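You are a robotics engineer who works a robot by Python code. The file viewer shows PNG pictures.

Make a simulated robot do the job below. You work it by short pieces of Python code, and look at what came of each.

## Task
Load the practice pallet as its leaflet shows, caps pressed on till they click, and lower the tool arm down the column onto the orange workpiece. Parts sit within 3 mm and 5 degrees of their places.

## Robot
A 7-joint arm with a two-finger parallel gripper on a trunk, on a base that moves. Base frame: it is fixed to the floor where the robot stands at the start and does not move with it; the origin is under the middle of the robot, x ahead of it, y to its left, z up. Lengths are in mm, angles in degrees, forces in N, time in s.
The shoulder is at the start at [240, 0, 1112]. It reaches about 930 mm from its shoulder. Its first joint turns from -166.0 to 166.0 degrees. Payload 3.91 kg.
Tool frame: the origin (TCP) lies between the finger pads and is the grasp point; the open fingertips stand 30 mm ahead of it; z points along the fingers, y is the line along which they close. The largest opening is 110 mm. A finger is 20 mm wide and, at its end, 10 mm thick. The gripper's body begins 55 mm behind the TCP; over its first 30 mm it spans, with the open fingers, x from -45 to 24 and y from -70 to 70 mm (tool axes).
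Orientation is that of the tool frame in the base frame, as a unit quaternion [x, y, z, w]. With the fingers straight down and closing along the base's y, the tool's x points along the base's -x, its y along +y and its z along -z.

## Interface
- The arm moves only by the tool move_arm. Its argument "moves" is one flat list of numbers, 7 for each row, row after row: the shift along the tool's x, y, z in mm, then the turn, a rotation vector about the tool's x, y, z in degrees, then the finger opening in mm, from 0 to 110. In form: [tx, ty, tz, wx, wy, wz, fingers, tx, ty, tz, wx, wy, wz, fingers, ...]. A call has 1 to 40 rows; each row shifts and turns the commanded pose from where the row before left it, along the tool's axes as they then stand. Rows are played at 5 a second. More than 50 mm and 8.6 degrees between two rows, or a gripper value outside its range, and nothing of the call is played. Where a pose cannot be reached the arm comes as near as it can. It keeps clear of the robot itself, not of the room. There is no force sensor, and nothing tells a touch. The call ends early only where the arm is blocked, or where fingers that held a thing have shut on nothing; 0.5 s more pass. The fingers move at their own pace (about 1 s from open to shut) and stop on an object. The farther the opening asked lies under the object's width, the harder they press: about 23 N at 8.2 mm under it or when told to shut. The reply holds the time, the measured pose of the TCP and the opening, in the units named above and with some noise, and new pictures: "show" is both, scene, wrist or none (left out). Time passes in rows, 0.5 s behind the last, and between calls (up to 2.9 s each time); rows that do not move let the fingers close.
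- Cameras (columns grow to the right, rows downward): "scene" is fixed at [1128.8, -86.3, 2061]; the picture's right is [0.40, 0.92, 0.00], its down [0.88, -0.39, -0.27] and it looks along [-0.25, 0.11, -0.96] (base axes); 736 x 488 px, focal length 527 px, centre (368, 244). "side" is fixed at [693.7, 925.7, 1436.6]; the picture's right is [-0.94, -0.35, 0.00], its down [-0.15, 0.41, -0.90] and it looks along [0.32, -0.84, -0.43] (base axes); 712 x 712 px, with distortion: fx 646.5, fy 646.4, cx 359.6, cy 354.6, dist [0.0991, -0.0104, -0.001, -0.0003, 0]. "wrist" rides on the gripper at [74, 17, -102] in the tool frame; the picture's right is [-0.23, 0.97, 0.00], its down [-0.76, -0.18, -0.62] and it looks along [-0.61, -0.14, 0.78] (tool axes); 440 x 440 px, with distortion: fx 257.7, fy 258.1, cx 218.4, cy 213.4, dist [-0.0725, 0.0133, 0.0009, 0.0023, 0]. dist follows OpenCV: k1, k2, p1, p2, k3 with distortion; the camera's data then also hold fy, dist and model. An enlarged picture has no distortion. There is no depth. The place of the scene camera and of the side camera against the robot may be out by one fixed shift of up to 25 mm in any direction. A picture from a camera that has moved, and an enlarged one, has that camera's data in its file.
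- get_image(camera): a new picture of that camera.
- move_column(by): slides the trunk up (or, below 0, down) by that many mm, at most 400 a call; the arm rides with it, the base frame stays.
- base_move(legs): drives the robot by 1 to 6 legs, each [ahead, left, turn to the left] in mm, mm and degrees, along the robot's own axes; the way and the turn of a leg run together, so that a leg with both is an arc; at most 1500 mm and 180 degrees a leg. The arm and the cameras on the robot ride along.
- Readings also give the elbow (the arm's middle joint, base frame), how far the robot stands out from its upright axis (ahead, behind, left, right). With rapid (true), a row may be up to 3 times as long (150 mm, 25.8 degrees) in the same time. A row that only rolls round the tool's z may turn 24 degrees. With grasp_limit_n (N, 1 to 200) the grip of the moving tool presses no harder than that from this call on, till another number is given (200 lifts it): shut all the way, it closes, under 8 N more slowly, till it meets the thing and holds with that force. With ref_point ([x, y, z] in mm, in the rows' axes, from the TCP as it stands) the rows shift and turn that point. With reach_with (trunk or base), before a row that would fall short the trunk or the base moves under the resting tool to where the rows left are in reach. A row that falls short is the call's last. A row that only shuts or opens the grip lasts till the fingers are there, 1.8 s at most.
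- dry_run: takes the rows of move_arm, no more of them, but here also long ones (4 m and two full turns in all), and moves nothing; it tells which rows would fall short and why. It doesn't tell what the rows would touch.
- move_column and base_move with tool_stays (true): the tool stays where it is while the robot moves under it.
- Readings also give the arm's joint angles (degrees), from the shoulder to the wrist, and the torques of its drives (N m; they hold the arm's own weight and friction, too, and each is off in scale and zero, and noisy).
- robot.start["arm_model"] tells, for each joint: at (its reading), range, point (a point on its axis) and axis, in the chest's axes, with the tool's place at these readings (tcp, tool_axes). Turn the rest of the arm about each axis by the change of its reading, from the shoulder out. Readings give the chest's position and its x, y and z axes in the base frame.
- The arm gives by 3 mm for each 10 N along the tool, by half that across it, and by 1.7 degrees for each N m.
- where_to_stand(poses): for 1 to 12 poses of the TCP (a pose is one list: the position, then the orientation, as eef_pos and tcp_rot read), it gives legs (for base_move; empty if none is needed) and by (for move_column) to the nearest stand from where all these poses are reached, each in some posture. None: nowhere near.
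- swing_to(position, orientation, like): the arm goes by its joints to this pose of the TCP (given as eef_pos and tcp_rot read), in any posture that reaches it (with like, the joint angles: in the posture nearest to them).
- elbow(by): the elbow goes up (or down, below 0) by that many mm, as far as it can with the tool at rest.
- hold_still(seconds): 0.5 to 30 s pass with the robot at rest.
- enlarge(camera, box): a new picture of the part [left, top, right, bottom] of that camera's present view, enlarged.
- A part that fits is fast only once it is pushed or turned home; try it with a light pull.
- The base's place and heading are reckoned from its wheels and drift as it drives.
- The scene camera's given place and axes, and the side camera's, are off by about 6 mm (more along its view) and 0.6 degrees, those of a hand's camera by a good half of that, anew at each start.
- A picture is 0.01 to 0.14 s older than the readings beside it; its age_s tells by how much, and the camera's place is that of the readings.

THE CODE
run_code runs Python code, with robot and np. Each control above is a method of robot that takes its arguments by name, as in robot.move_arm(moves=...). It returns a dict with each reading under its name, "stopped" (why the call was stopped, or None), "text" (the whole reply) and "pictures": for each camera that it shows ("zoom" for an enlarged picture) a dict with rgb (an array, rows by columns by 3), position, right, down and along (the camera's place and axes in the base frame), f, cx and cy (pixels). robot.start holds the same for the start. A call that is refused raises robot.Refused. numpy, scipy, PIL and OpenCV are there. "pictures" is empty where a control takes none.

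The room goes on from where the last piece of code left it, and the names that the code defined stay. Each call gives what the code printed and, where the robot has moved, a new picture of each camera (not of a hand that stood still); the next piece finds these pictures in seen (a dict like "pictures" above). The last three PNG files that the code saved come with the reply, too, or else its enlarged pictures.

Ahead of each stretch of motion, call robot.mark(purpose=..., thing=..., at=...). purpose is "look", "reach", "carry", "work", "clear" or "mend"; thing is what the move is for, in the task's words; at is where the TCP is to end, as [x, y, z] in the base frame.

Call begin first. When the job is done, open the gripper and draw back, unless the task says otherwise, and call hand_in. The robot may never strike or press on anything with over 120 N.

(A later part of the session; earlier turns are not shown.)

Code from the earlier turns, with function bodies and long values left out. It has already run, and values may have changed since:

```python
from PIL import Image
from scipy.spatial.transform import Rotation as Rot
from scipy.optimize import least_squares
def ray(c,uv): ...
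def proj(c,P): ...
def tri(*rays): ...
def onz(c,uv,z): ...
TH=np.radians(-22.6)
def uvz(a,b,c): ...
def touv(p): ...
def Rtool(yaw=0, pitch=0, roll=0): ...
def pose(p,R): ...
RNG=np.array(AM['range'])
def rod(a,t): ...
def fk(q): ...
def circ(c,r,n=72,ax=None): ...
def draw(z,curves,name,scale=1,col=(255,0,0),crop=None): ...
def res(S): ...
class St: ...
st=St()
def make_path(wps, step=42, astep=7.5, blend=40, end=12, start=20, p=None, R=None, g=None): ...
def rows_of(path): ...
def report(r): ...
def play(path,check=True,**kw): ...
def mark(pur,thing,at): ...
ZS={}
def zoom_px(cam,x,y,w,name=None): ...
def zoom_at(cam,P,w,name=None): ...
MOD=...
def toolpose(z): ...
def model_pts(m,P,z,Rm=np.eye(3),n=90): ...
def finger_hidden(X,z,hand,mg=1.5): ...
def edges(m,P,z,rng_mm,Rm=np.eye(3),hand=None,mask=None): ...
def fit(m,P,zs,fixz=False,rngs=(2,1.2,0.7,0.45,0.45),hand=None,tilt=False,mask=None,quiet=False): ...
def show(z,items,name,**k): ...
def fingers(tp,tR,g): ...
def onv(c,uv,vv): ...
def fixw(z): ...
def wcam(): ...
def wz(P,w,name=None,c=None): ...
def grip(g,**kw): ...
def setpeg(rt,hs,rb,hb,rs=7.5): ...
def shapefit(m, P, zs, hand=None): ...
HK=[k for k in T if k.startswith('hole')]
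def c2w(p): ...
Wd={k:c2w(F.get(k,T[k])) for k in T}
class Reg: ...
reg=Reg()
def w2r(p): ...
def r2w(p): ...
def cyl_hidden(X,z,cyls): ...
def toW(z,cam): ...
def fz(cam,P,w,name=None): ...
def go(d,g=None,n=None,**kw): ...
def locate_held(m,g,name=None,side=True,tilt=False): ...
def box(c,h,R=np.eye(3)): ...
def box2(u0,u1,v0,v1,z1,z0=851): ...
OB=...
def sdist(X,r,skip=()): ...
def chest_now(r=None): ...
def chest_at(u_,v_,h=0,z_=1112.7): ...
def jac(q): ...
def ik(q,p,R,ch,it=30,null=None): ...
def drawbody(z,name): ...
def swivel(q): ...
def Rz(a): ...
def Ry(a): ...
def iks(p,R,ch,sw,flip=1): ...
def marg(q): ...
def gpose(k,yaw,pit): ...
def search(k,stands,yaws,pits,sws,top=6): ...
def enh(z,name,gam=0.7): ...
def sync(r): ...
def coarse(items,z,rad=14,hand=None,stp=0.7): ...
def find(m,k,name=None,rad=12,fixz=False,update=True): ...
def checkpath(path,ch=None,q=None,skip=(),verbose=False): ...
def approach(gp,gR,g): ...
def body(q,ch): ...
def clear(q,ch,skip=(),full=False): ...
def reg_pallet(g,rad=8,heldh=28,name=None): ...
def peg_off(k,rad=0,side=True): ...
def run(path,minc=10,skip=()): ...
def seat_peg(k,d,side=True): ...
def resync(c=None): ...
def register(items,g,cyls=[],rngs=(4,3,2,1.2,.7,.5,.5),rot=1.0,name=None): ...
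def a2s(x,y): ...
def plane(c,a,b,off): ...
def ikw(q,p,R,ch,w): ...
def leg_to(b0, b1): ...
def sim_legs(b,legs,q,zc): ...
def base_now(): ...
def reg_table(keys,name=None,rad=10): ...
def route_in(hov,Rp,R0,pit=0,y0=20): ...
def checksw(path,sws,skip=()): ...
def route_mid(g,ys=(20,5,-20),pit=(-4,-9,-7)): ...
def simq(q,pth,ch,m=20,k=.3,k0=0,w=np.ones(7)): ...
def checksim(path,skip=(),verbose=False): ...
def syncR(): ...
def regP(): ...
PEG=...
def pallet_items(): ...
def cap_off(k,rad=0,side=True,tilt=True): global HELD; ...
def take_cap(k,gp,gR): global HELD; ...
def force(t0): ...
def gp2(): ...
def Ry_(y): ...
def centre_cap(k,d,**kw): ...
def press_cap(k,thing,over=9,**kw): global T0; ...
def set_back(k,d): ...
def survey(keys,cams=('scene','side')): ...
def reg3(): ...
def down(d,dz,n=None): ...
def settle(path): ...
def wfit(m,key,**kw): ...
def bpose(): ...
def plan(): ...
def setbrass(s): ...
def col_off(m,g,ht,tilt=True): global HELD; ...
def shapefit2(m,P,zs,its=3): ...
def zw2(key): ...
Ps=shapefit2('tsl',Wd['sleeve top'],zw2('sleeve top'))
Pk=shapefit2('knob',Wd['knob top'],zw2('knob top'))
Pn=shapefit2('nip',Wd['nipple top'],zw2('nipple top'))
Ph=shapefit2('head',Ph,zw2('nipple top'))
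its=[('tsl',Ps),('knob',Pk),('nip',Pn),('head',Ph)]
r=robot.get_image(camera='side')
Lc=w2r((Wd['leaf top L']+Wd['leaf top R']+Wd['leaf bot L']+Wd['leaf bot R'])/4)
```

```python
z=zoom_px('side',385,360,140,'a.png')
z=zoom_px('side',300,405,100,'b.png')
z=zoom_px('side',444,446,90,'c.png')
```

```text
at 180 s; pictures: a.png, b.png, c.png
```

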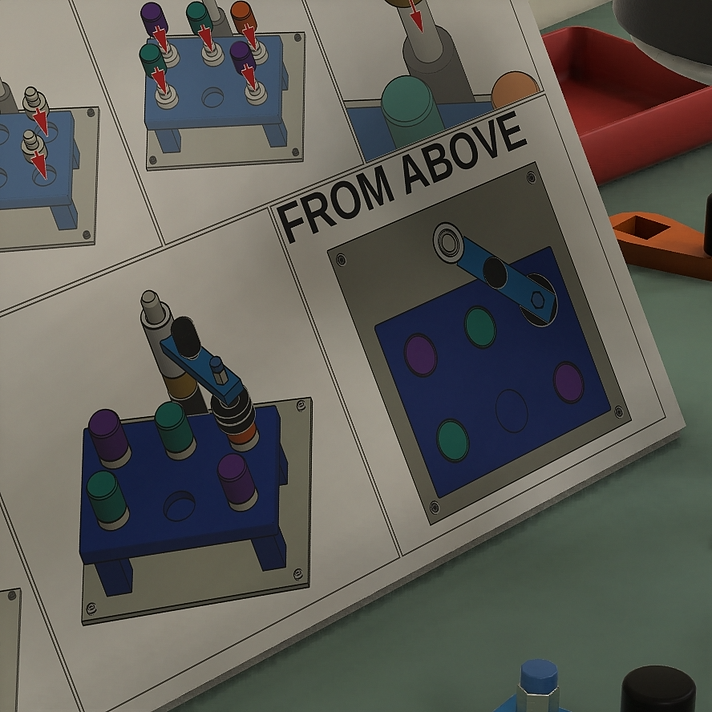

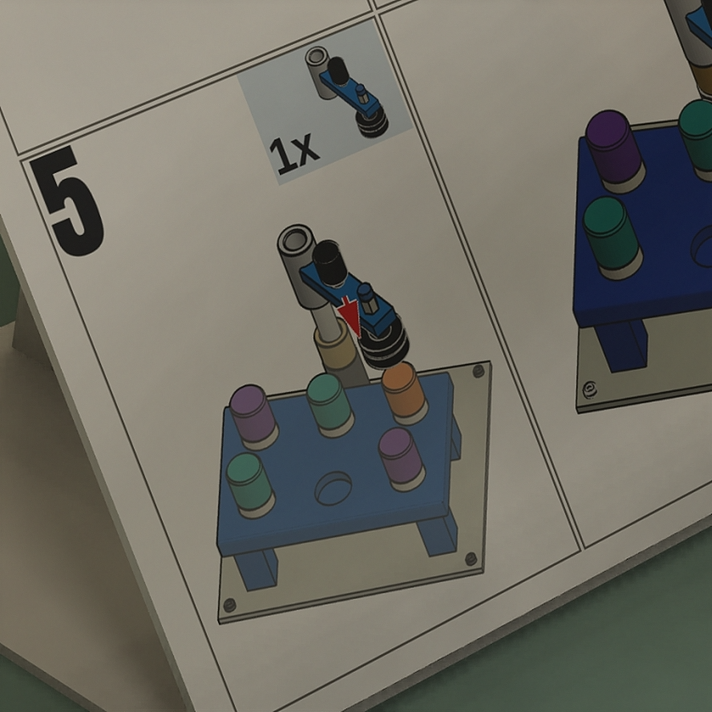

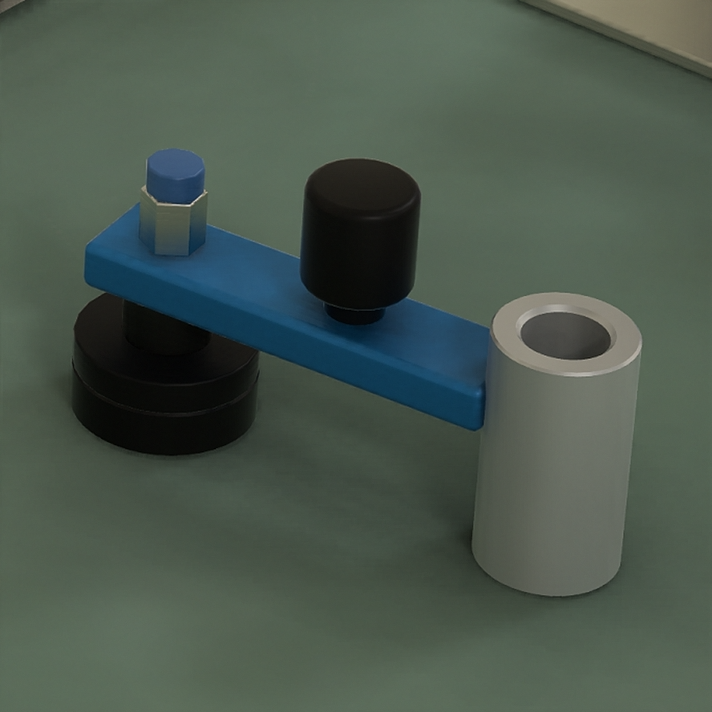

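```python
MOD['tsl']={'prof':[(0,13.5),(-0.6,14.1),(-49.8,14.1)],'circ':[(0,9.3),(-0.6,14.05),(-49.5,14.1)],'lines':[(-2,-25,14.1),(-25,-48,14.1)]}
MOD['head']={'prof':[(12,8),(0,8),(-0.001,18.35),(-17,18.35)],'circ':[(-0.001,18.3),(-16.8,18.35)],'lines':[(-1,-16,18.35)]}
MOD['knob']={'prof':[(0,9.3),(-1,10.5),(-2,10.9),(-21,10.9)],'circ':[(-1,10.5),(-20,10.9)],'lines':[(-3,-19,10.9)]}
print(touv(reg.t),touv(Rot.from_matrix(reg.R).as_rotvec(degrees=True)),RNG)
print(touv(st.p),touv(wcam()['tp']),touv(st.last['eef_pos']))
K=w2r(Pk);up=st.p+[0,0,100]
pth=make_path([(up,st.R,38)])
p2=make_path([(up+uvz(-20,80,0),Rtool(0),36),(K+[0,0,85],Rtool(90),34),(K+[0,0,55],Rtool(97),34)],p=up)
p3=make_path([(K+[0,0,13],Rtool(97),34)],p=p2[-1][0],R=p2[-1][1])
Kf=uvz(789,114,996.5+10+50+16+13)
p4=make_path([(K+[0,0,120],Rtool(90),34),(Kf+uvz(0,90,15),Rtool(-20),0),(Kf,Rtool(-45),0)],p=p3[-1][0],R=p3[-1][1])
p5=make_path([(Kf-[0,0,80],Rtool(-45),0)],p=p4[-1][0],R=p4[-1][1])
checksim(pth+p2+p3+p4+p5,skip=('toolarm','column'),verbose=True)
```

```text
[-17.6   6.   -2.1] [-0.2  -0.15 -0.45] [[-164.  164.]
 [ -66.  124.]
 [-147.  147.]
 [   2.  147.]
 [-164.  164.]
 [-115.  115.]
 [-172.  172.]]
[820.04 144.31 946.31] [820.04 144.31 946.31] [819.97 144.4  946.5 ]
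0 [820. 144. 963.] [-33.  95.  92. 126.  87.  86. 141.] 85 [(79, 'pallet', 'hand'), (88, 'leaf', 'finger')]
1 [820. 144. 991.] [-34.  97.  88. 126.  84.  88. 142.] 85 [(102, 'leaf', 'finger'), (107, 'pallet', 'hand')]
2 [ 820.  144. 1017.] [-34.  98.  85. 125.  80.  89. 142.] 85 [(115, 'leaf', 'finger'), (134, 'pallet', 'hand')]
3 [ 820.  144. 1036.] [-34. 100.  82. 125.  78.  91. 142.] 85 [(124, 'leaf', 'finger'), (151, 'gus1', 'hand')]
4 [ 820.  144. 1046.] [-34. 100.  81. 124.  77.  91. 143.] 85 [(129, 'leaf', 'finger'), (155, 'gus1', 'hand')]
5 [ 818.  151. 1046.] [-35. 100.  81. 125.  76.  91. 140.] 85 [(131, 'leaf', 'finger'), (154, 'gus1', 'hand')]
6 [ 816.  162. 1046.] [-37. 101.  81. 126.  76.  91. 137.] 84 [(135, 'leaf', 'finger'), (154, 'gus1', 'hand')]
7 [ 812.  178. 1046.] [-40. 101.  81. 127.  76.  91. 132.] 84 [(138, 'leaf', 'finger'), (158, 'gus1', 'hand')]
8 [ 807.  194. 1046.] [-43. 101.  81. 128.  75.  90. 127.] 84 [(141, 'leaf', 'finger'), (163, 'pallet', 'hand')]
9 [ 803.  211. 1045.] [-46. 102.  81. 129.  75.  90. 122.] 83 [(145, 'leaf', 'finger'), (162, 'pallet', 'hand')]
10 [ 799.  228. 1044.] [-49. 102.  81. 129.  75.  89. 117.] 83 [(148, 'leaf', 'finger'), (161, 'pallet', 'hand')]
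11 [ 795.  244. 1041.] [-52. 102.  81. 130.  75.  89. 112.] 83 [(151, 'leaf', 'finger'), (158, 'pallet', 'hand')]
12 [ 791.  260. 1038.] [-55. 102.  82. 131.  75.  88. 107.] 82 [(154, 'leaf', 'finger'), (155, 'pallet', 'hand')]
13 [ 786.  277. 1034.] [-58. 102.  82. 131.  76.  88. 102.] 82 [(151, 'pallet', 'hand'), (156, 'leaf', 'finger')]
14 [ 782.  293. 1030.] [-61. 102.  83. 131.  76.  87.  98.] 82 [(148, 'pallet', 'hand'), (157, 'leaf', 'finger')]
15 [ 778.  309. 1027.] [-64. 102.  84. 132.  77.  87.  93.] 81 [(144, 'pallet', 'hand'), (157, 'leaf', 'finger')]
16 [ 774.  326. 1023.] [-66. 102.  84. 132.  77.  86.  89.] 81 [(143, 'pallet', 'hand'), (157, 'leaf', 'finger')]
17 [ 770.  342. 1019.] [-69. 102.  85. 131.  77.  86.  84.] 81 [(145, 'pallet', 'hand'), (157, 'leaf', 'finger')]
18 [ 765.  358. 1015.] [-71. 102.  86. 131.  78.  85.  80.] 80 [(150, 'pallet', 'hand'), (158, 'leaf', 'finger')]
19 [ 761.  375. 1011.] [-73. 103.  87. 131.  78.  84.  75.] 80 [(159, 'leaf', 'finger'), (159, 'pallet', 'hand')]
20 [ 757.  391. 1008.] [-76. 103.  87. 130.  79.  84.  71.] 80 [(160, 'leaf', 'finger'), (171, 'pallet', 'hand')]
21 [ 753.  405. 1003.] [-77. 103.  88. 129.  79.  83.  66.] 79 [(161, 'leaf', 'finger'), (181, 'pallet', 'hand')]
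22 [751. 414. 998.] [-78. 103.  89. 129.  80.  83.  62.] 79 [(160, 'leaf', 'finger'), (179, 'pallet', 'hand')]
23 [749. 423. 990.] [-79. 102.  91. 129.  81.  82.  59.] 79 [(158, 'leaf', 'finger'), (175, 'pallet', 'hand')]
24 [748. 427. 977.] [-79. 102.  93. 129.  82.  81.  56.] 78 [(153, 'leaf', 'finger'), (167, 'pallet', 'hand')]
25 [748. 427. 969.] [-79. 101.  94. 129.  83.  80.  54.] 78 [(149, 'leaf', 'finger'), (160, 'pallet', 'hand')]
26 [748. 427. 954.] [-79. 100.  96. 129.  86.  79.  53.] 78 [(142, 'leaf', 'finger'), (148, 'pallet', 'hand')]
27 [748. 427. 937.] [-78.  99.  98. 129.  88.  78.  53.] 78 [(134, 'leaf', 'finger'), (135, 'pallet', 'hand')]
28 [748. 427. 927.] [-78.  98. 100. 128.  89.  77.  53.] 78 [(128, 'pallet', 'hand'), (130, 'leaf', 'finger')]
29 [748. 427. 944.] [-79. 100.  97. 129.  87.  78.  54.] 78 [(137, 'leaf', 'finger'), (140, 'pallet', 'hand')]
30 [748. 427. 971.] [-79. 101.  94. 129.  83.  80.  57.] 78 [(150, 'leaf', 'finger'), (162, 'pallet', 'hand')]
31 [ 748.  426. 1009.] [-80. 104.  88. 128.  78.  83.  60.] 78 [(168, 'leaf', 'finger'), (193, 'pallet', 'hand')]
32 [ 750.  414. 1032.] [-79. 105.  85. 128.  75.  85.  64.] 79 [(178, 'leaf', 'finger'), (209, 'pallet', 'hand')]
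33 [ 752.  403. 1040.] [-78. 105.  83. 129.  74.  86.  69.] 79 [(180, 'leaf', 'finger'), (206, 'pallet', 'hand')]
34 [ 754.  390. 1045.] [-77. 105.  82. 129.  74.  87.  74.] 80 [(181, 'leaf', 'finger'), (198, 'pallet', 'hand')]
35 [ 757.  376. 1050.] [-75. 105.  81. 130.  73.  87.  79.] 80 [(181, 'leaf', 'finger'), (190, 'pallet', 'hand')]
36 [ 760.  361. 1054.] [-73. 105.  80. 130.  73.  88.  83.] 81 [(182, 'leaf', 'finger'), (185, 'pallet', 'hand')]
37 [ 763.  346. 1058.] [-71. 104.  79. 131.  72.  89.  88.] 81 [(182, 'pallet', 'hand'), (183, 'leaf', 'finger')]
38 [ 765.  332. 1063.] [-69. 104.  78. 131.  72.  90.  92.] 82 [(182, 'pallet', 'hand'), (185, 'leaf', 'finger')]
39 [ 768.  317. 1067.] [-66. 104.  77. 131.  71.  90.  97.] 82 [(184, 'pallet', 'hand'), (186, 'leaf', 'finger')]
40 [ 771.  302. 1071.] [-64. 104.  76. 131.  71.  91. 102.] 83 [(188, 'leaf', 'finger'), (189, 'pallet', 'hand')]
41 [ 773.  288. 1076.] [-61. 104.  75. 131.  70.  92. 106.] 83 [(188, 'leaf', 'finger'), (193, 'pallet', 'hand')]
42 [ 776.  273. 1080.] [-59. 104.  75. 131.  70.  92. 111.] 84 [(187, 'leaf', 'finger'), (197, 'pallet', 'hand')]
43 [ 779.  258. 1084.] [-56. 103.  74. 130.  69.  93. 116.] 84 [(187, 'leaf', 'finger'), (201, 'pallet', 'hand')]
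44 [ 782.  244. 1089.] [-53. 103.  73. 130.  69.  94. 121.] 84 [(186, 'leaf', 'finger'), (205, 'gus1', 'hand')]
45 [ 784.  229. 1093.] [-51. 103.  73. 129.  69.  95. 125.] 85 [(186, 'leaf', 'finger'), (204, 'gus1', 'hand')]
46 [ 786.  214. 1095.] [-48. 103.  72. 129.  69.  95. 130.] 85 [(185, 'leaf', 'finger'), (200, 'gus1', 'finger')]
47 [ 788.  196. 1096.] [-45. 103.  72. 128.  69.  95. 135.] 86 [(183, 'leaf', 'finger'), (198, 'gus1', 'hand')]
48 [ 789.  171. 1095.] [-40. 103.  73. 128.  69.  95. 138.] 86 [(182, 'leaf', 'finger'), (195, 'gus1', 'hand')]
49 [ 789.  149. 1091.] [-36. 103.  73. 128.  70.  95. 141.] 86 [(178, 'leaf', 'finger'), (197, 'gus1', 'hand')]
50 [ 789.  132. 1089.] [-34. 102.  74. 127.  70.  95. 143.] 86 [(177, 'leaf', 'finger'), (202, 'gus1', 'hand')]
51 [ 789.  121. 1087.] [-32. 102.  74. 127.  71.  95. 145.] 85 [(177, 'leaf', 'finger'), (203, 'pallet', 'hand')]
52 [ 789.  114. 1086.] [-30. 102.  75. 127.  71.  95. 146.] 85 [(178, 'leaf', 'finger'), (202, 'pallet', 'hand')]
53 [ 789.  114. 1072.] [-30. 101.  76. 127.  73.  94. 145.] 85 [(172, 'leaf', 'finger'), (188, 'pallet', 'hand')]
54 [ 789.  114. 1050.] [-30. 100.  79. 128.  76.  92. 145.] 85 [(161, 'leaf', 'finger'), (166, 'pallet', 'hand')]
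55 [ 789.  114. 1029.] [-30.  99.  82. 129.  78.  91. 145.] 85 [(145, 'pallet', 'hand'), (151, 'leaf', 'finger')]
56 [ 789.  114. 1014.] [-30.  98.  84. 130.  80.  89. 145.] 85 [(131, 'pallet', 'hand'), (144, 'leaf', 'finger')]
57 [ 789.  114. 1006.] [-30.  97.  85. 130.  81.  89. 144.] 85 [(122, 'pallet', 'hand'), (140, 'leaf', 'finger')]
rows 58 [(79, 'pallet', 'hand', 0), (88, 'leaf', 'finger', 0), (134, 'table', 'hand', 28)] margin 15 end swivel 85
at 180 s; pictures: none, as the robot has not moved
```

```python
syncR();up=st.p+[0,0,102]
mark('clear','brass sleeve',up)
grip(38)
run(make_path([(up,st.R,38)],end=25))
K=w2r(Pk)
mark('reach','tool arm',K+[0,0,13])
p2=make_path([(up+uvz(-20,80,0),Rtool(0),36),(K+[0,0,85],Rtool(90),34),(K+[0,0,52],Rtool(96.8),34)])
run(settle(p2))
```

```text
t 180.4 stopped None tcp uv [819.63 144.69 946.9 ] err [-0.37  0.34  0.99] [-0.06  0.13  0.04] open 38.3
  q [-33.5, 93.7, 93.9, 126.2, 89.6, 84.5, 141.5] elbow [ 680.89  480.35 1185.4 ] chest [ 343.39  181.83 1163.9 ] tq [-0.37, 13.34, -8.48, -0.39, -0.01, 0.06, -0.06]
t 181.8 stopped None tcp uv [ 822.08  145.06 1047.1 ] err [ 2.07  0.7  -0.81] [-0.06  0.13  0.04] open 38.3
  q [-34.1, 100.6, 80.8, 124.2, 76.3, 91.4, 142.9] elbow [ 678.73  475.66 1234.4 ] chest [ 343.52  181.77 1163.9 ] tq [0.13, 13.21, -7.7, -2.2, 0.12, -0.02, 0.02]
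  swivel 84.75858006641592
t 186.3 stopped None tcp uv [748.06 426.96 967.  ] err [ 0.44 -0.05  0.6 ] [-0.04  0.16  0.27] open 35.1
  q [-79.1, 101.2, 94.1, 128.1, 83.4, 80.1, 53.9] elbow [ 423.86  571.15 1231.7 ] chest [ 343.49  181.87 1163.9 ] tq [-0.32, 12.69, -7.72, -1.55, 0.07, -0.06, -0.03]
  swivel 78.14809765111347
at 186 s; pictures: scene, wrist, side
```

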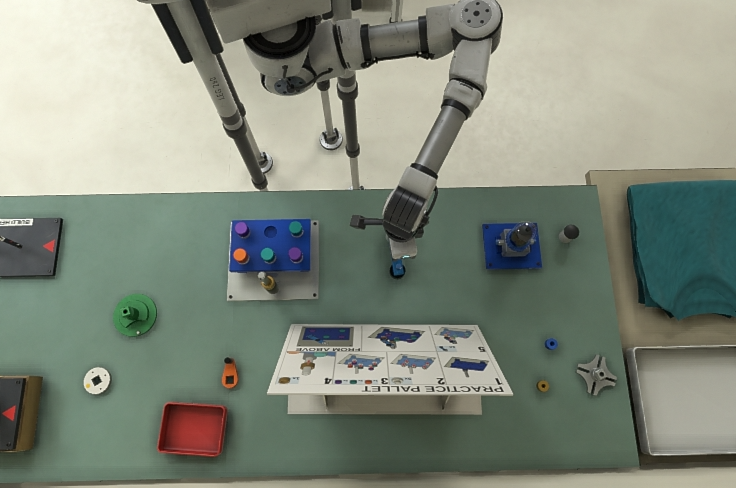

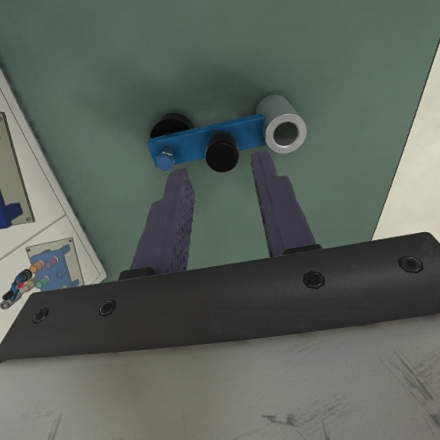

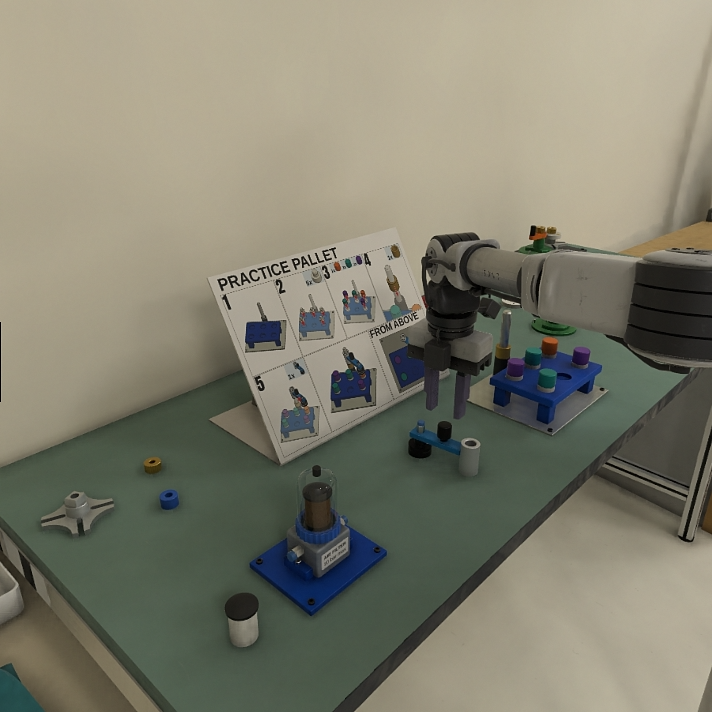

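```python
c=wcam();hand=(c['tp'],c['tR'],35)
z=wz(w2r(Pk)-[0,0,25],190,c=c)
its=[('tsl',w2r(Ps)),('knob',w2r(Pk)),('nip',w2r(Pn)),('head',w2r(Ph))]
d=coarse(its,z,6,hand);print(touv(d))
ZT={};out=[]
for m,P in its:
    zz=wz(P-[0,0,{'tsl':20,'knob':8,'nip':3,'head':6}[m]],80,c=c);ZT[m]=zz
    Q=fit(m,P+d,[zz],hand=hand,rngs=(1.5,1.2,.8,.6,.45));print(m,touv(Q-P),(Q-c['tp'])@c['tR'])
    Q=fit(m,P+d,[zz],hand=hand,fixz=True,rngs=(1.5,1.2,.8,.6,.45));print(m,touv(Q-P),(Q-c['tp'])@c['tR']);out.append((m,Q))
show(z,out,'a.png',scale=2);enh(z,'b.png')
zs=fz('side',w2r(Wd['col top'])-[0,0,60],150,'c.png')
```

```text
[ 0.59 -2.46  0.  ]
 fit tsl uv [704.58 419.78 898.13] n [215] med 0.05 
tsl [ 0.8  -2.05 -0.2 ] [-0.38 44.76 67.75]
 fit tsl uv [704.63 419.71 898.33] n [215] med 0.05 
tsl [ 0.84 -2.12 -0.  ] [-0.31 44.72 67.56]
 fit knob uv [748.42 424.26 915.61] n [143] med 0.07 
knob [ 0.8  -2.75  1.21] [ 0.58  0.79 50.06]
 fit knob uv [748.48 424.89 914.4 ] n [142] med 0.09 
knob [ 0.86 -2.12  0.  ] [-0.05  0.64 51.27]
 fit nip uv [787.33 426.2  911.05] n [95] med 0.07 
nip [-0.72 -5.68  6.25] [  3.38 -38.09  54.44]
 fit nip uv [789.22 429.23 904.8 ] n [96] med 0.15 
nip [ 1.17 -2.65  0.  ] [  0.58 -40.36  60.67]
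 fit head uv [789.35 429.47 864.85] n [79] med 0.05 
head [ 0.92 -1.79 -0.59] [  0.23 -40.72 100.61]
 fit head uv [789.22 429.31 865.44] n [79] med 0.07 
head [ 0.79 -1.95 -0.  ] [  0.37 -40.57 100.03]
at 186 s; pictures: a.png, b.png, c.png
```

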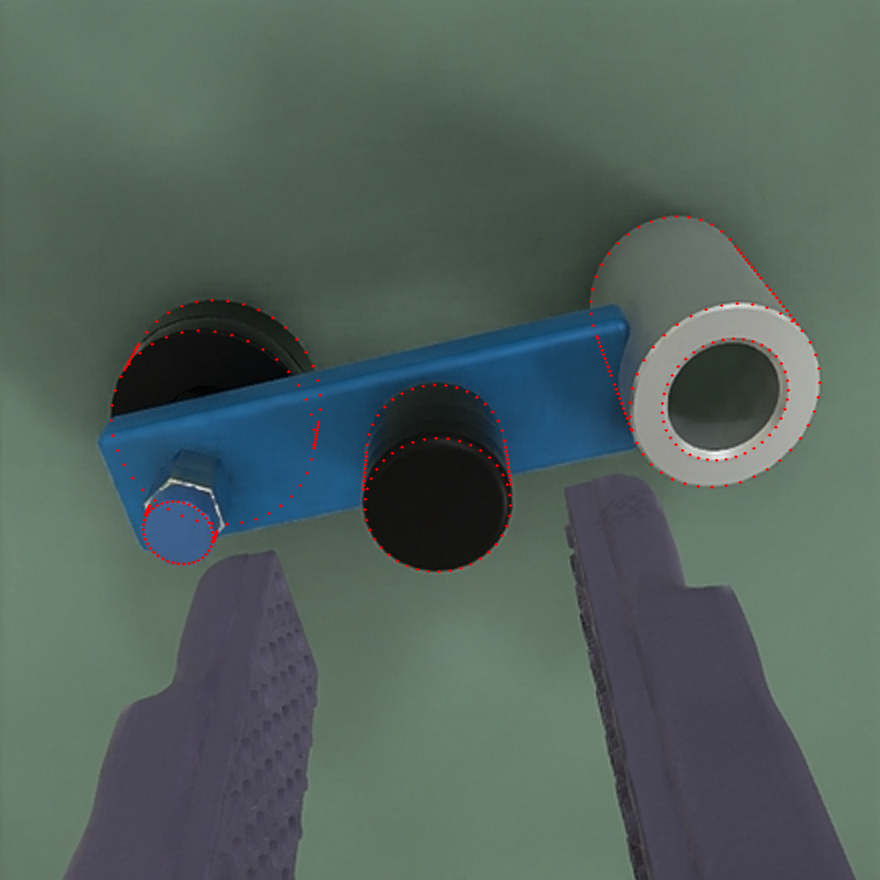

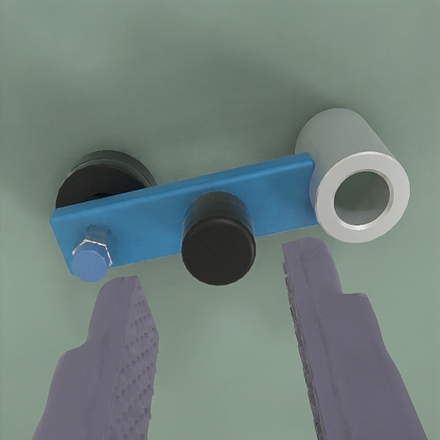

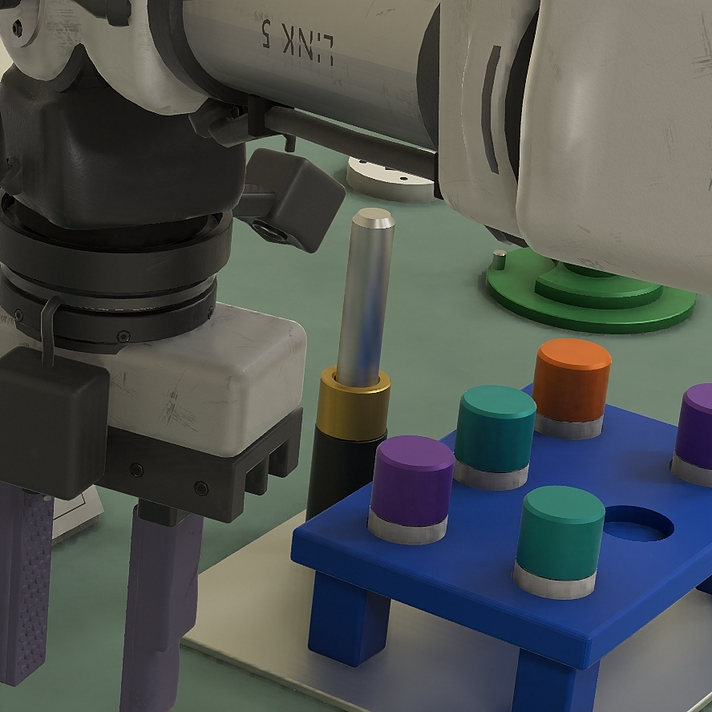

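```python
st.p=c['tp'].copy()
Kq=out[1][1];gp=Kq+[0,0,12.7];print(touv(gp-st.p))
mark('reach','tool arm',gp)
play(settle(make_path([((gp*[1,1,0]+[0,0,gp[2]+19]),st.R,31),(gp,st.R,31)],blend=10,end=9)))
c=wcam();hand=(c['tp'],c['tR'],31);o2=[]
for m,P in out:
    if m=='nip': continue
    zz=wz(P-[0,0,{'tsl':20,'knob':8,'nip':3,'head':6}[m]],100,c=c)
    Q=fit(m,P,[zz],hand=hand,fixz=m!='tsl',rngs=(2,1.5,1.2,.8,.6,.45));print(m,touv(Q-P),(Q-c['tp'])@c['tR']);o2.append((m,Q))
show(wz(w2r(Pk)-[0,0,25],220,c=c),o2,'a.png',scale=2);fz('side',w2r(Pk)-[0,0,10],90,'b.png');
```

```text
[ -0.87  -0.23 -38.56]
t 187.3 stopped None tcp uv [747.31 429.03 927.2 ] err [-1.17  4.14  0.1 ] [-0.04  0.16  0.27] open 31.1
  q [-78.4, 98.6, 99.5, 128.0, 88.7, 77.3, 53.3] elbow [ 425.56  571.74 1211.3 ] chest [ 343.49  181.87 1163.9 ] tq [0.46, 13.2, -7.93, -0.44, 0.04, -0.17, -0.03]
 fit tsl uv [703.96 422.49 899.96] n [211] med 0.03 
tsl [-0.66  2.78  1.62] [ 1.54 43.85 28.19]
 fit knob uv [748.15 428.26 914.4 ] n [122] med 0.13 
knob [-0.34  3.37  0.  ] [ 1.26 -0.62 13.48]
 fit head uv [788.99 432.69 865.44] n [87] med 0.07 
head [-0.24  3.38 -0.  ] [  1.8  -41.98  62.21]
at 187 s; pictures: scene, wrist, side, a.png, b.png
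```

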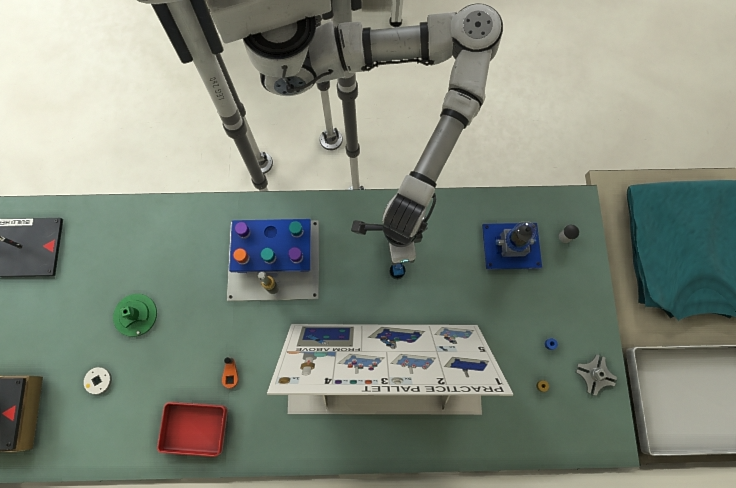

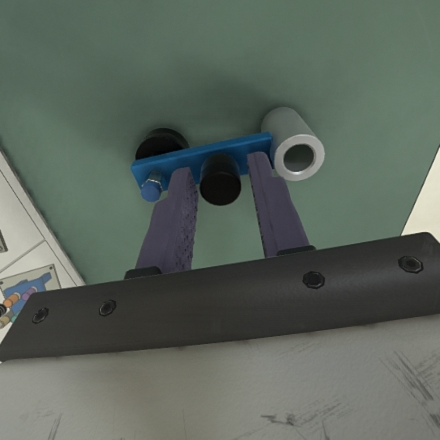

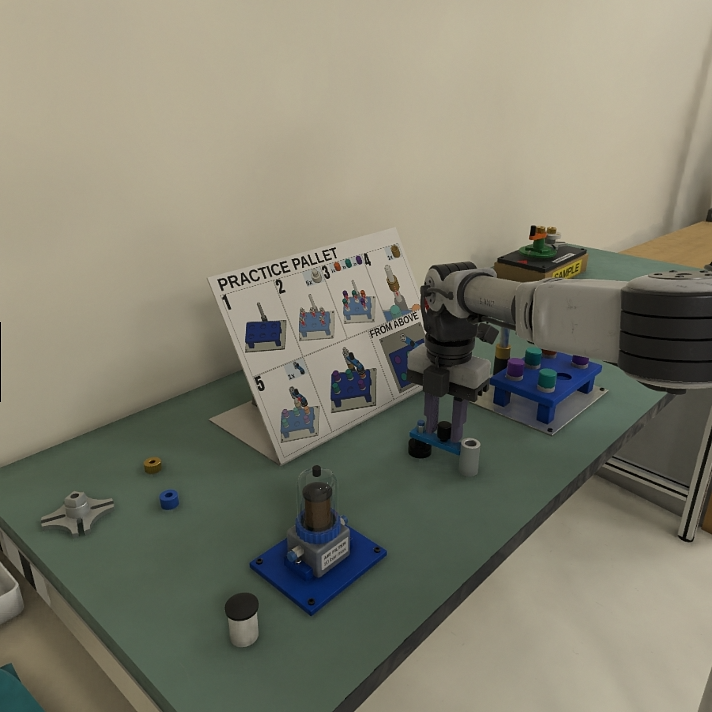

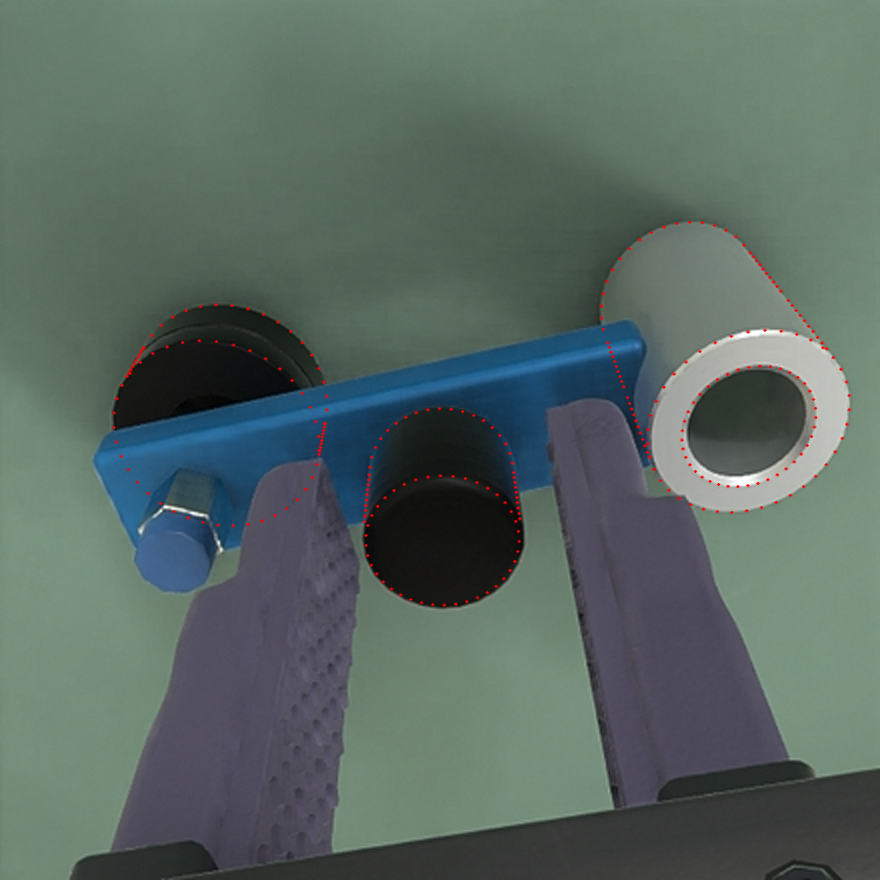

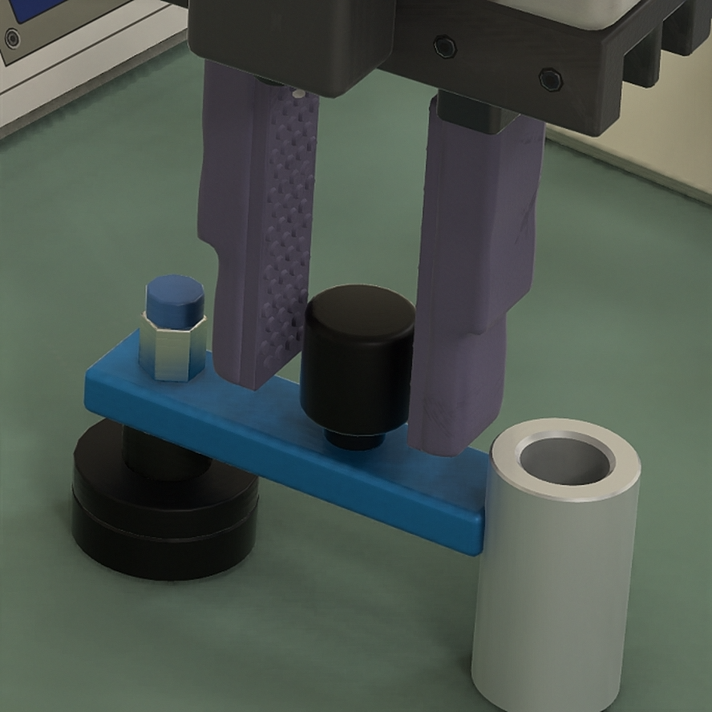

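```python
grip(0)
# rigid model of the tool arm: origin sleeve top, x toward head, z up
TA=[('tsl',np.array([0,0,0.])),('knob',np.array([44.1,0,16.1])),('head',np.array([84.95,0,-32.9]))]
def bar_hidden(X,C):
    d=C-X;d/=np.linalg.norm(d,axis=1)[:,None];h=np.zeros(len(X),bool)
    for s in np.arange(0.0,110,1.):
        q=X+s*d
        h|=(q[:,0]>9)&(q[:,0]<98)&(abs(q[:,1])<12.5)&(q[:,2]<-9)&(q[:,2]>-23)&(np.hypot(q[:,0],q[:,1])>14)
        h|=(np.hypot(q[:,0]-85,q[:,1])<8)&(q[:,2]<7.5)&(q[:,2]>-30)
        if s>3:
            h|=(np.hypot(q[:,0]-44.1,q[:,1])<10)&(q[:,2]<15)&(q[:,2]>-5)
            h|=(np.hypot(q[:,0],q[:,1])<13)&(q[:,2]<-1)&(q[:,2]>-49)
    return h
def fit_ta(P,R,g,cams=('wrist',),rngs=(2,1.5,1.1,.8,.6,.45),name=None,cyls=[],wt={'wrist':1,'side':1,'scene':1},c=None):
    c=c or wcam();hand=(c['tp'],c['tR'],g);V=[]
    for m,o in TA:
        Q=P+R@o-[0,0,{'tsl':20,'knob':8,'head':6}[m]]
        for cm in cams: V.append((m,o,cm,wz(Q,110 if m=='tsl' else 80,c=c) if cm=='wrist' else fz(cm,Q,70)))
    for rg in rngs:
        E=[]
        for m,o,cm,z in V:
            Cc=(z['position']-P)@R
            E.append(edges(m,P+R@o,z,rg,R,hand,lambda a,X:~bar_hidden(X@R+o,Cc)&(~cyl_hidden(X+P+R@o,z,cyls) if cyls else True)))
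        def f(x):
            Rx=Rot.from_rotvec(x[3:]/40).as_matrix()
            return np.concatenate([((proj(z,(X+R@o)@Rx.T+P+x[:3])-e)*n).sum(1)*k*wt[cm]*(.4 if m=='knob' else 1) for (m,o,cm,z),(X,e,n,k) in zip(V,E) if len(X)]+[x*.02])
        so=least_squares(f,np.zeros(6),loss='cauchy',f_scale=max(rg/4,.1));P=P+so.x[:3];R=Rot.from_rotvec(so.x[3:]/40).as_matrix()@R
    ax=touv(R[:,0]);print(' TA',cams,'sleeve top',touv(P),'dir %.2f'%np.degrees(np.arctan2(ax[1],ax[0])),'lean(u,v)',np.degrees(touv(R[:,2])[:2]),'n',[len(e[0]) for e in E],'med %.2f'%np.median(abs(so.fun)))
    print('    in tool',(P-c['tp'])@c['tR'],'x',np.degrees(R[:,0]@c['tR'])[[0,2]],'z',np.degrees(R[:,2]@c['tR'])[:2])
    return P,R,c
def show_ta(z,P,R,name,extra=[],**k): return draw(z,[model_pts(m,P+R@o,z,R,n=40)[0]+P+R@o for m,o in TA]+[model_pts(m,Q,z,n=40)[0]+Q for m,Q in extra],name,**k)
Pt,Rt,c=fit_ta(o2[0][1],Rot.from_euler('z',TH+np.radians(6.6)).as_matrix(),21)
TAp=(Pt-c['tp'])@c['tR'];TAR=c['tR'].T@Rt;TAp0,TAR0=TAp.copy(),TAR.copy()
fit_ta(w2r(Ps),Rt,21,cams=('side',))
print('tool lean',np.degrees(touv(-c['tR'][:,2])[:2]))
show_ta(wz(Pt+Rt@[44,0,-20],220),Pt,Rt,'a.png',scale=2);fz('side',w2r(Pk)-[0,0,20],90,'b.png');
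```

```text
t 188.1 stopped None tcp uv [747.02 428.69 927.4 ] err [-1.47  3.8   0.3 ] [-0.1   0.06  0.27] open 21.2
  q [-78.6, 98.6, 99.5, 128.2, 88.9, 77.2, 53.2] elbow [ 426.22  572.24 1212.4 ] chest [ 343.39  181.83 1163.9 ] tq [0.26, 13.3, -8.24, -1.27, -0.05, 0.05, 0.01]
 TA ('wrist',) sleeve top [702.33 420.86 899.05] dir 6.48 lean(u,v) [-0.07  0.03] n [221, 73, 74] med 0.03
    in tool [ 1.46 44.2  27.94] x [ 0.55 -0.35] z [0.15 0.35]
 TA ('side',) sleeve top [701.28 423.73 899.97] dir 6.55 lean(u,v) [-0.07 -0.2 ] n [217, 41, 107] med 0.02
    in tool [-1.52 44.89 27.02] x [ 0.48 -0.37] z [0.38 0.37]
tool lean [0.26 0.23]
at 188 s; pictures: scene, wrist, side, a.png, b.png
```

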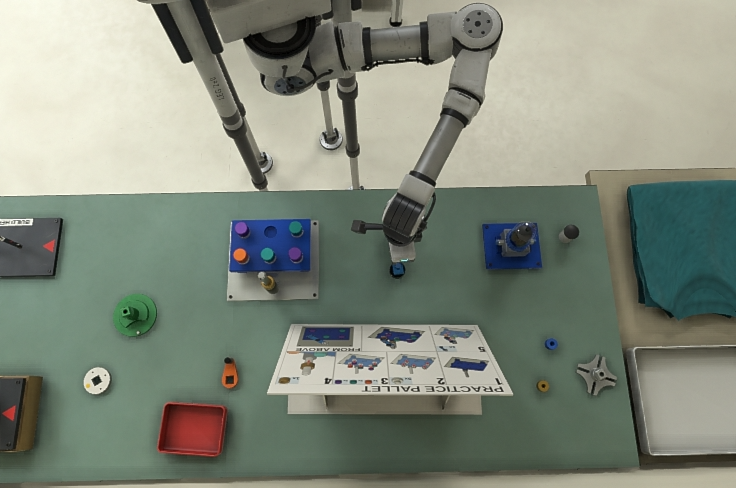

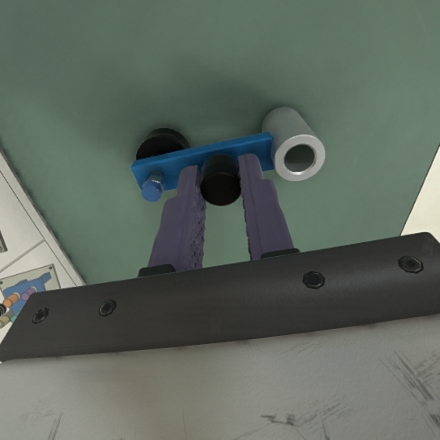

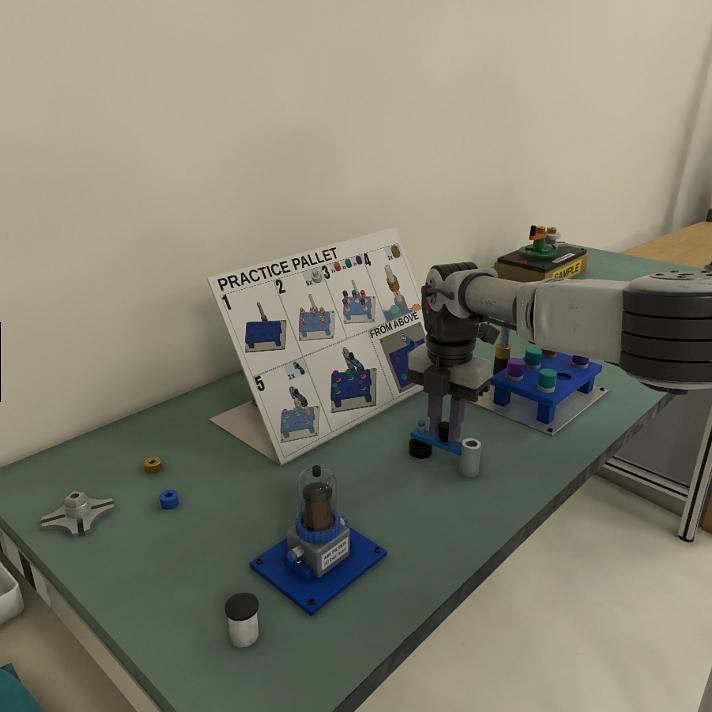

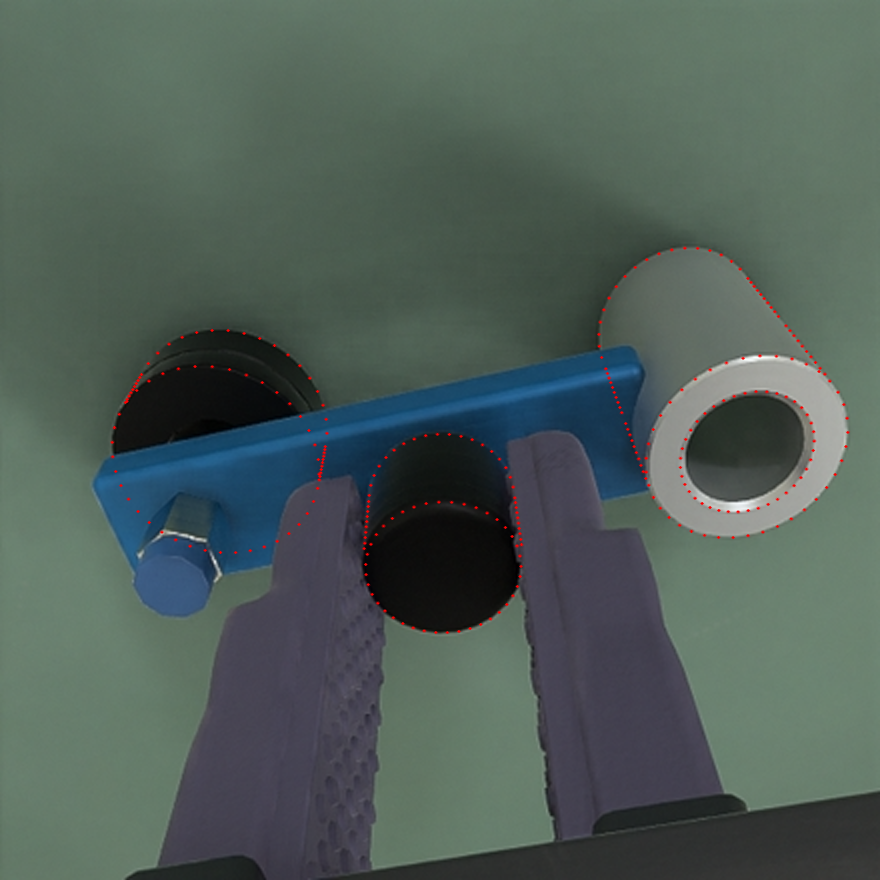

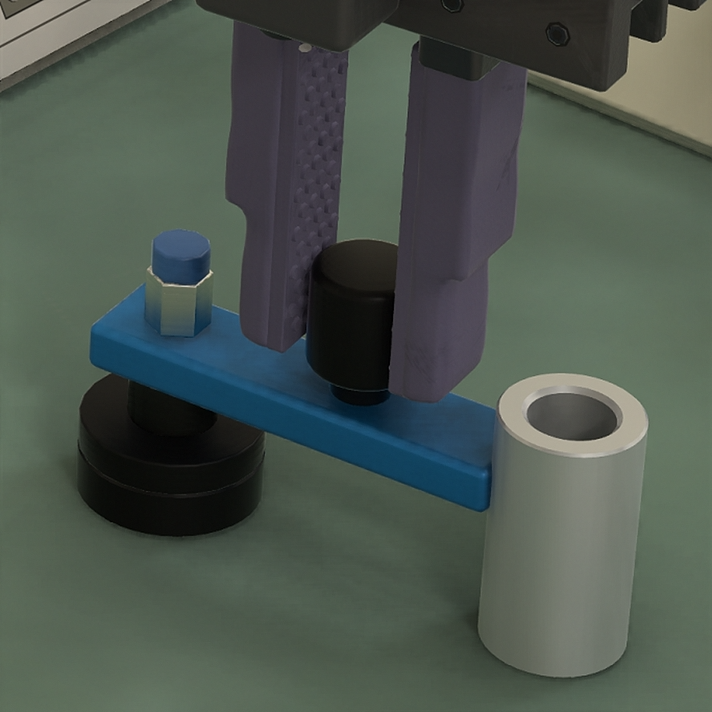

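```python
syncR()
ko=[k for k in HK if 'far R' in k][0]
def targets():
    H=w2r(Wd['col top']);O=w2r(PEG[ko]+[0,0,10]);a=O-H;return H,O,np.arctan2(a[1],a[0])
H,O,an=targets();print(touv(H),touv(O),np.degrees(an-TH),np.hypot(*(O-H)[:2]))
Rg=Rot.from_euler('z',an).as_matrix();Rf=Rg@TAR.T;pf=H+[0,0,60]-Rf@TAp;print(touv(pf))
def Ryaw(dg): return Rot.from_euler('z',dg,degrees=True).as_matrix()
pth=make_path([(st.p+[0,0,95],Ryaw(-6)@st.R,0,55),(pf+uvz(-5,105,12),Ryaw(35)@Rf,0,50),(pf,Rf,0)],start=12,step=36,astep=7)
mn=1e9;mc=1e9
for p_,R_,g_ in pth:
    for o,rr in(([0,0,-50],14.2),([85,0,-50],18.5),([42,0,-50],14)):
        X=p_+R_@(TAp+TAR@o)
        mn=min(mn,max(np.hypot(*(X-H)[:2])-8-rr,X[2]-H[2]))
        u=touv(X);mc=min(mc,max(u[1]-240-rr,X[2]-938))
print('col clearance',mn,'cap clearance',mc)
assert checksim(pth,skip=('toolarm',))>20 and mn>9 and mc>30
mark('carry','tool arm',pf-[0,0,79.5])
run(settle(pth))
```

```text
[819.73 144.86 996.38] [759.84  84.34 936.71] -134.70425967537693 85.14283268872713
[ 789.92  111.96 1084.05]
col clearance 10.0 cap clearance 43.39392544825898
rows 25 [(40, 'column', 'finger', 22), (135, 'leaf', 'finger', 0), (138, 'pallet', 'hand', 0)] margin 15 end swivel 85
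t 193.7 stopped None tcp uv [ 788.69  108.96 1083.6 ] err [-1.23 -3.   -0.45] [-0.15 -0.02 -0.15] open 21.1
  q [-29.7, 101.9, 74.8, 126.3, 71.6, 95.1, 144.2] elbow [ 693.79  455.61 1245.  ] chest [ 343.49  181.87 1163.9 ] tq [0.22, 13.72, -8.63, -2.88, -0.09, 0.09, -0.04]
  swivel 85.87680625316355
at 194 s; pictures: scene, wrist, side
```

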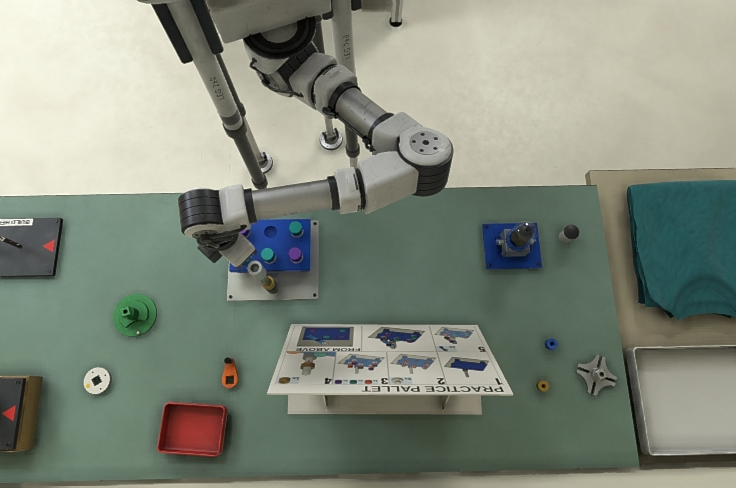

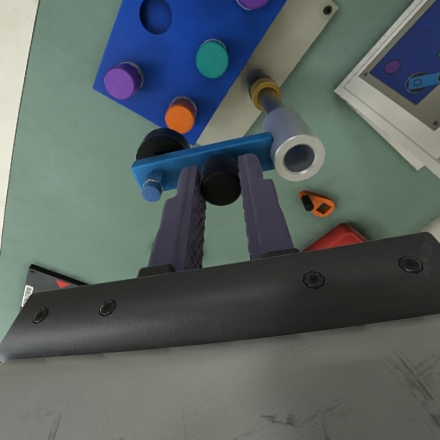

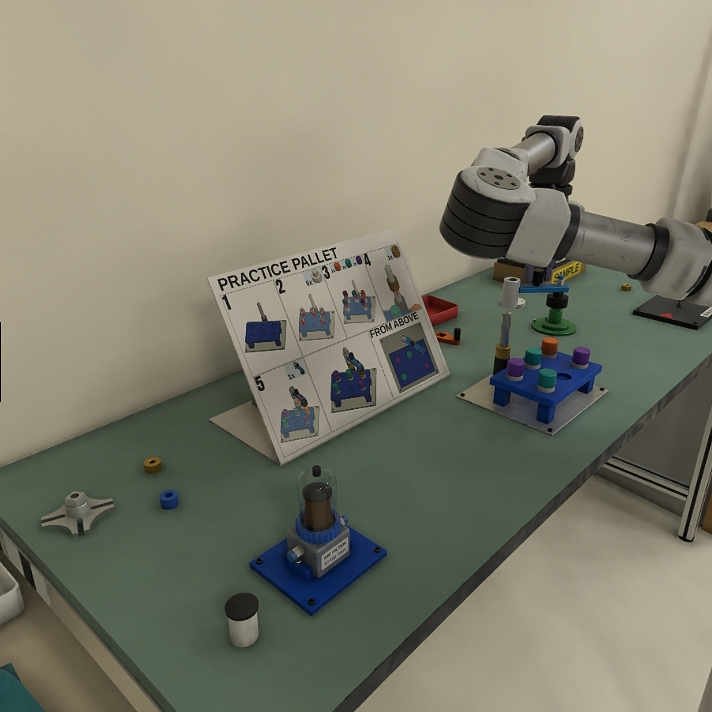

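```python
def ta_cyls(c):
    P=c['tp']+c['tR']@TAp;R=c['tR']@TAR
    return [(P,15.5,52),(P+R@[85,0,-32],20,19)]+[(P+R@[x,0,-9],15,14) for x in range(20,91,10)]
def ta_off(rad=5,regp=True,pics=True):
    global TAp,TAR
    c=wcam();its=pallet_items()
    if regp:
        if rad:
            z=fixw(zoom_px('wrist',220,150,330));d=coarse([(m,w2r(P)) for m,P in its],z,rad,(c['tp'],c['tR'],21));reg.t=reg.t+d;print(' coarse',touv(d))
        c=register(its,21,cyls=ta_cyls(c),rngs=(2.5,1.8,1.2,.7,.5,.5))
    P,R,c=fit_ta(c['tp']+c['tR']@TAp,c['tR']@TAR,21,c=c)
    TAp=(P-c['tp'])@c['tR'];TAR=c['tR'].T@R
    P2,R2,_=fit_ta(P,R,21,cams=('wrist','side'),c=c)
    H,O,an=targets()
    for nm,(p,r) in(('wrist',(P,R)),('w+s',(P2,R2))):
        print(nm,'col top - sleeve bottom',touv(H-(p+r@[0,0,-49.8])),'cap top - head bottom',touv(O-(p+r@[84.95,0,-49.8])),'lean vs col',np.degrees(touv(r[:,2]-reg.R[:,2])[:2]))
    ex=[('col',H),('cap',O)]
    if pics:
        show_ta(wz(P+R@[44,0,-60],250,c=c),P2,R2,'a.png',ex,scale=2);show_ta(fz('side',P+R@[40,0,-55],150),P2,R2,'b.png',ex);show_ta(fz('scene',P+R@[0,0,-55],150),P2,R2,'c.png',ex)
    return P2,R2,c
P2,R2,c=ta_off()
```

```text
coarse [-0.05 -0.13  0.  ]
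 reg t [-17.48   6.61  -1.52] rot [ 0.15 -0.04 -0.15] n [194, 225, 241, 73] med 0.02
 TA ('wrist',) sleeve top [ 819.62  142.95 1054.6 ] dir -134.92 lean(u,v) [0.07 0.05] n [223, 71, 73] med 0.05
    in tool [ 1.4  44.22 28.06] x [ 0.66 -0.4 ] z [0.22 0.4 ]
 TA ('wrist', 'side') sleeve top [ 818.7   143.19 1056.49] dir -134.73 lean(u,v) [-0.36 -0.46] n [218, 215, 69, 31, 68, 131] med 0.08
    in tool [ 2.23 43.76 26.17] x [0.47 0.27] z [ 0.16 -0.27]
wrist col top - sleeve bottom [ 0.46  2.48 -8.  ] cap top - head bottom [  0.76   2.17 -68.06] lean vs col [0.11 0.21]
w+s col top - sleeve bottom [ 1.01  1.8  -9.89] cap top - head bottom [  1.11   1.68 -68.96] lean vs col [-0.32 -0.31]
at 194 s; pictures: a.png, b.png, c.png
```

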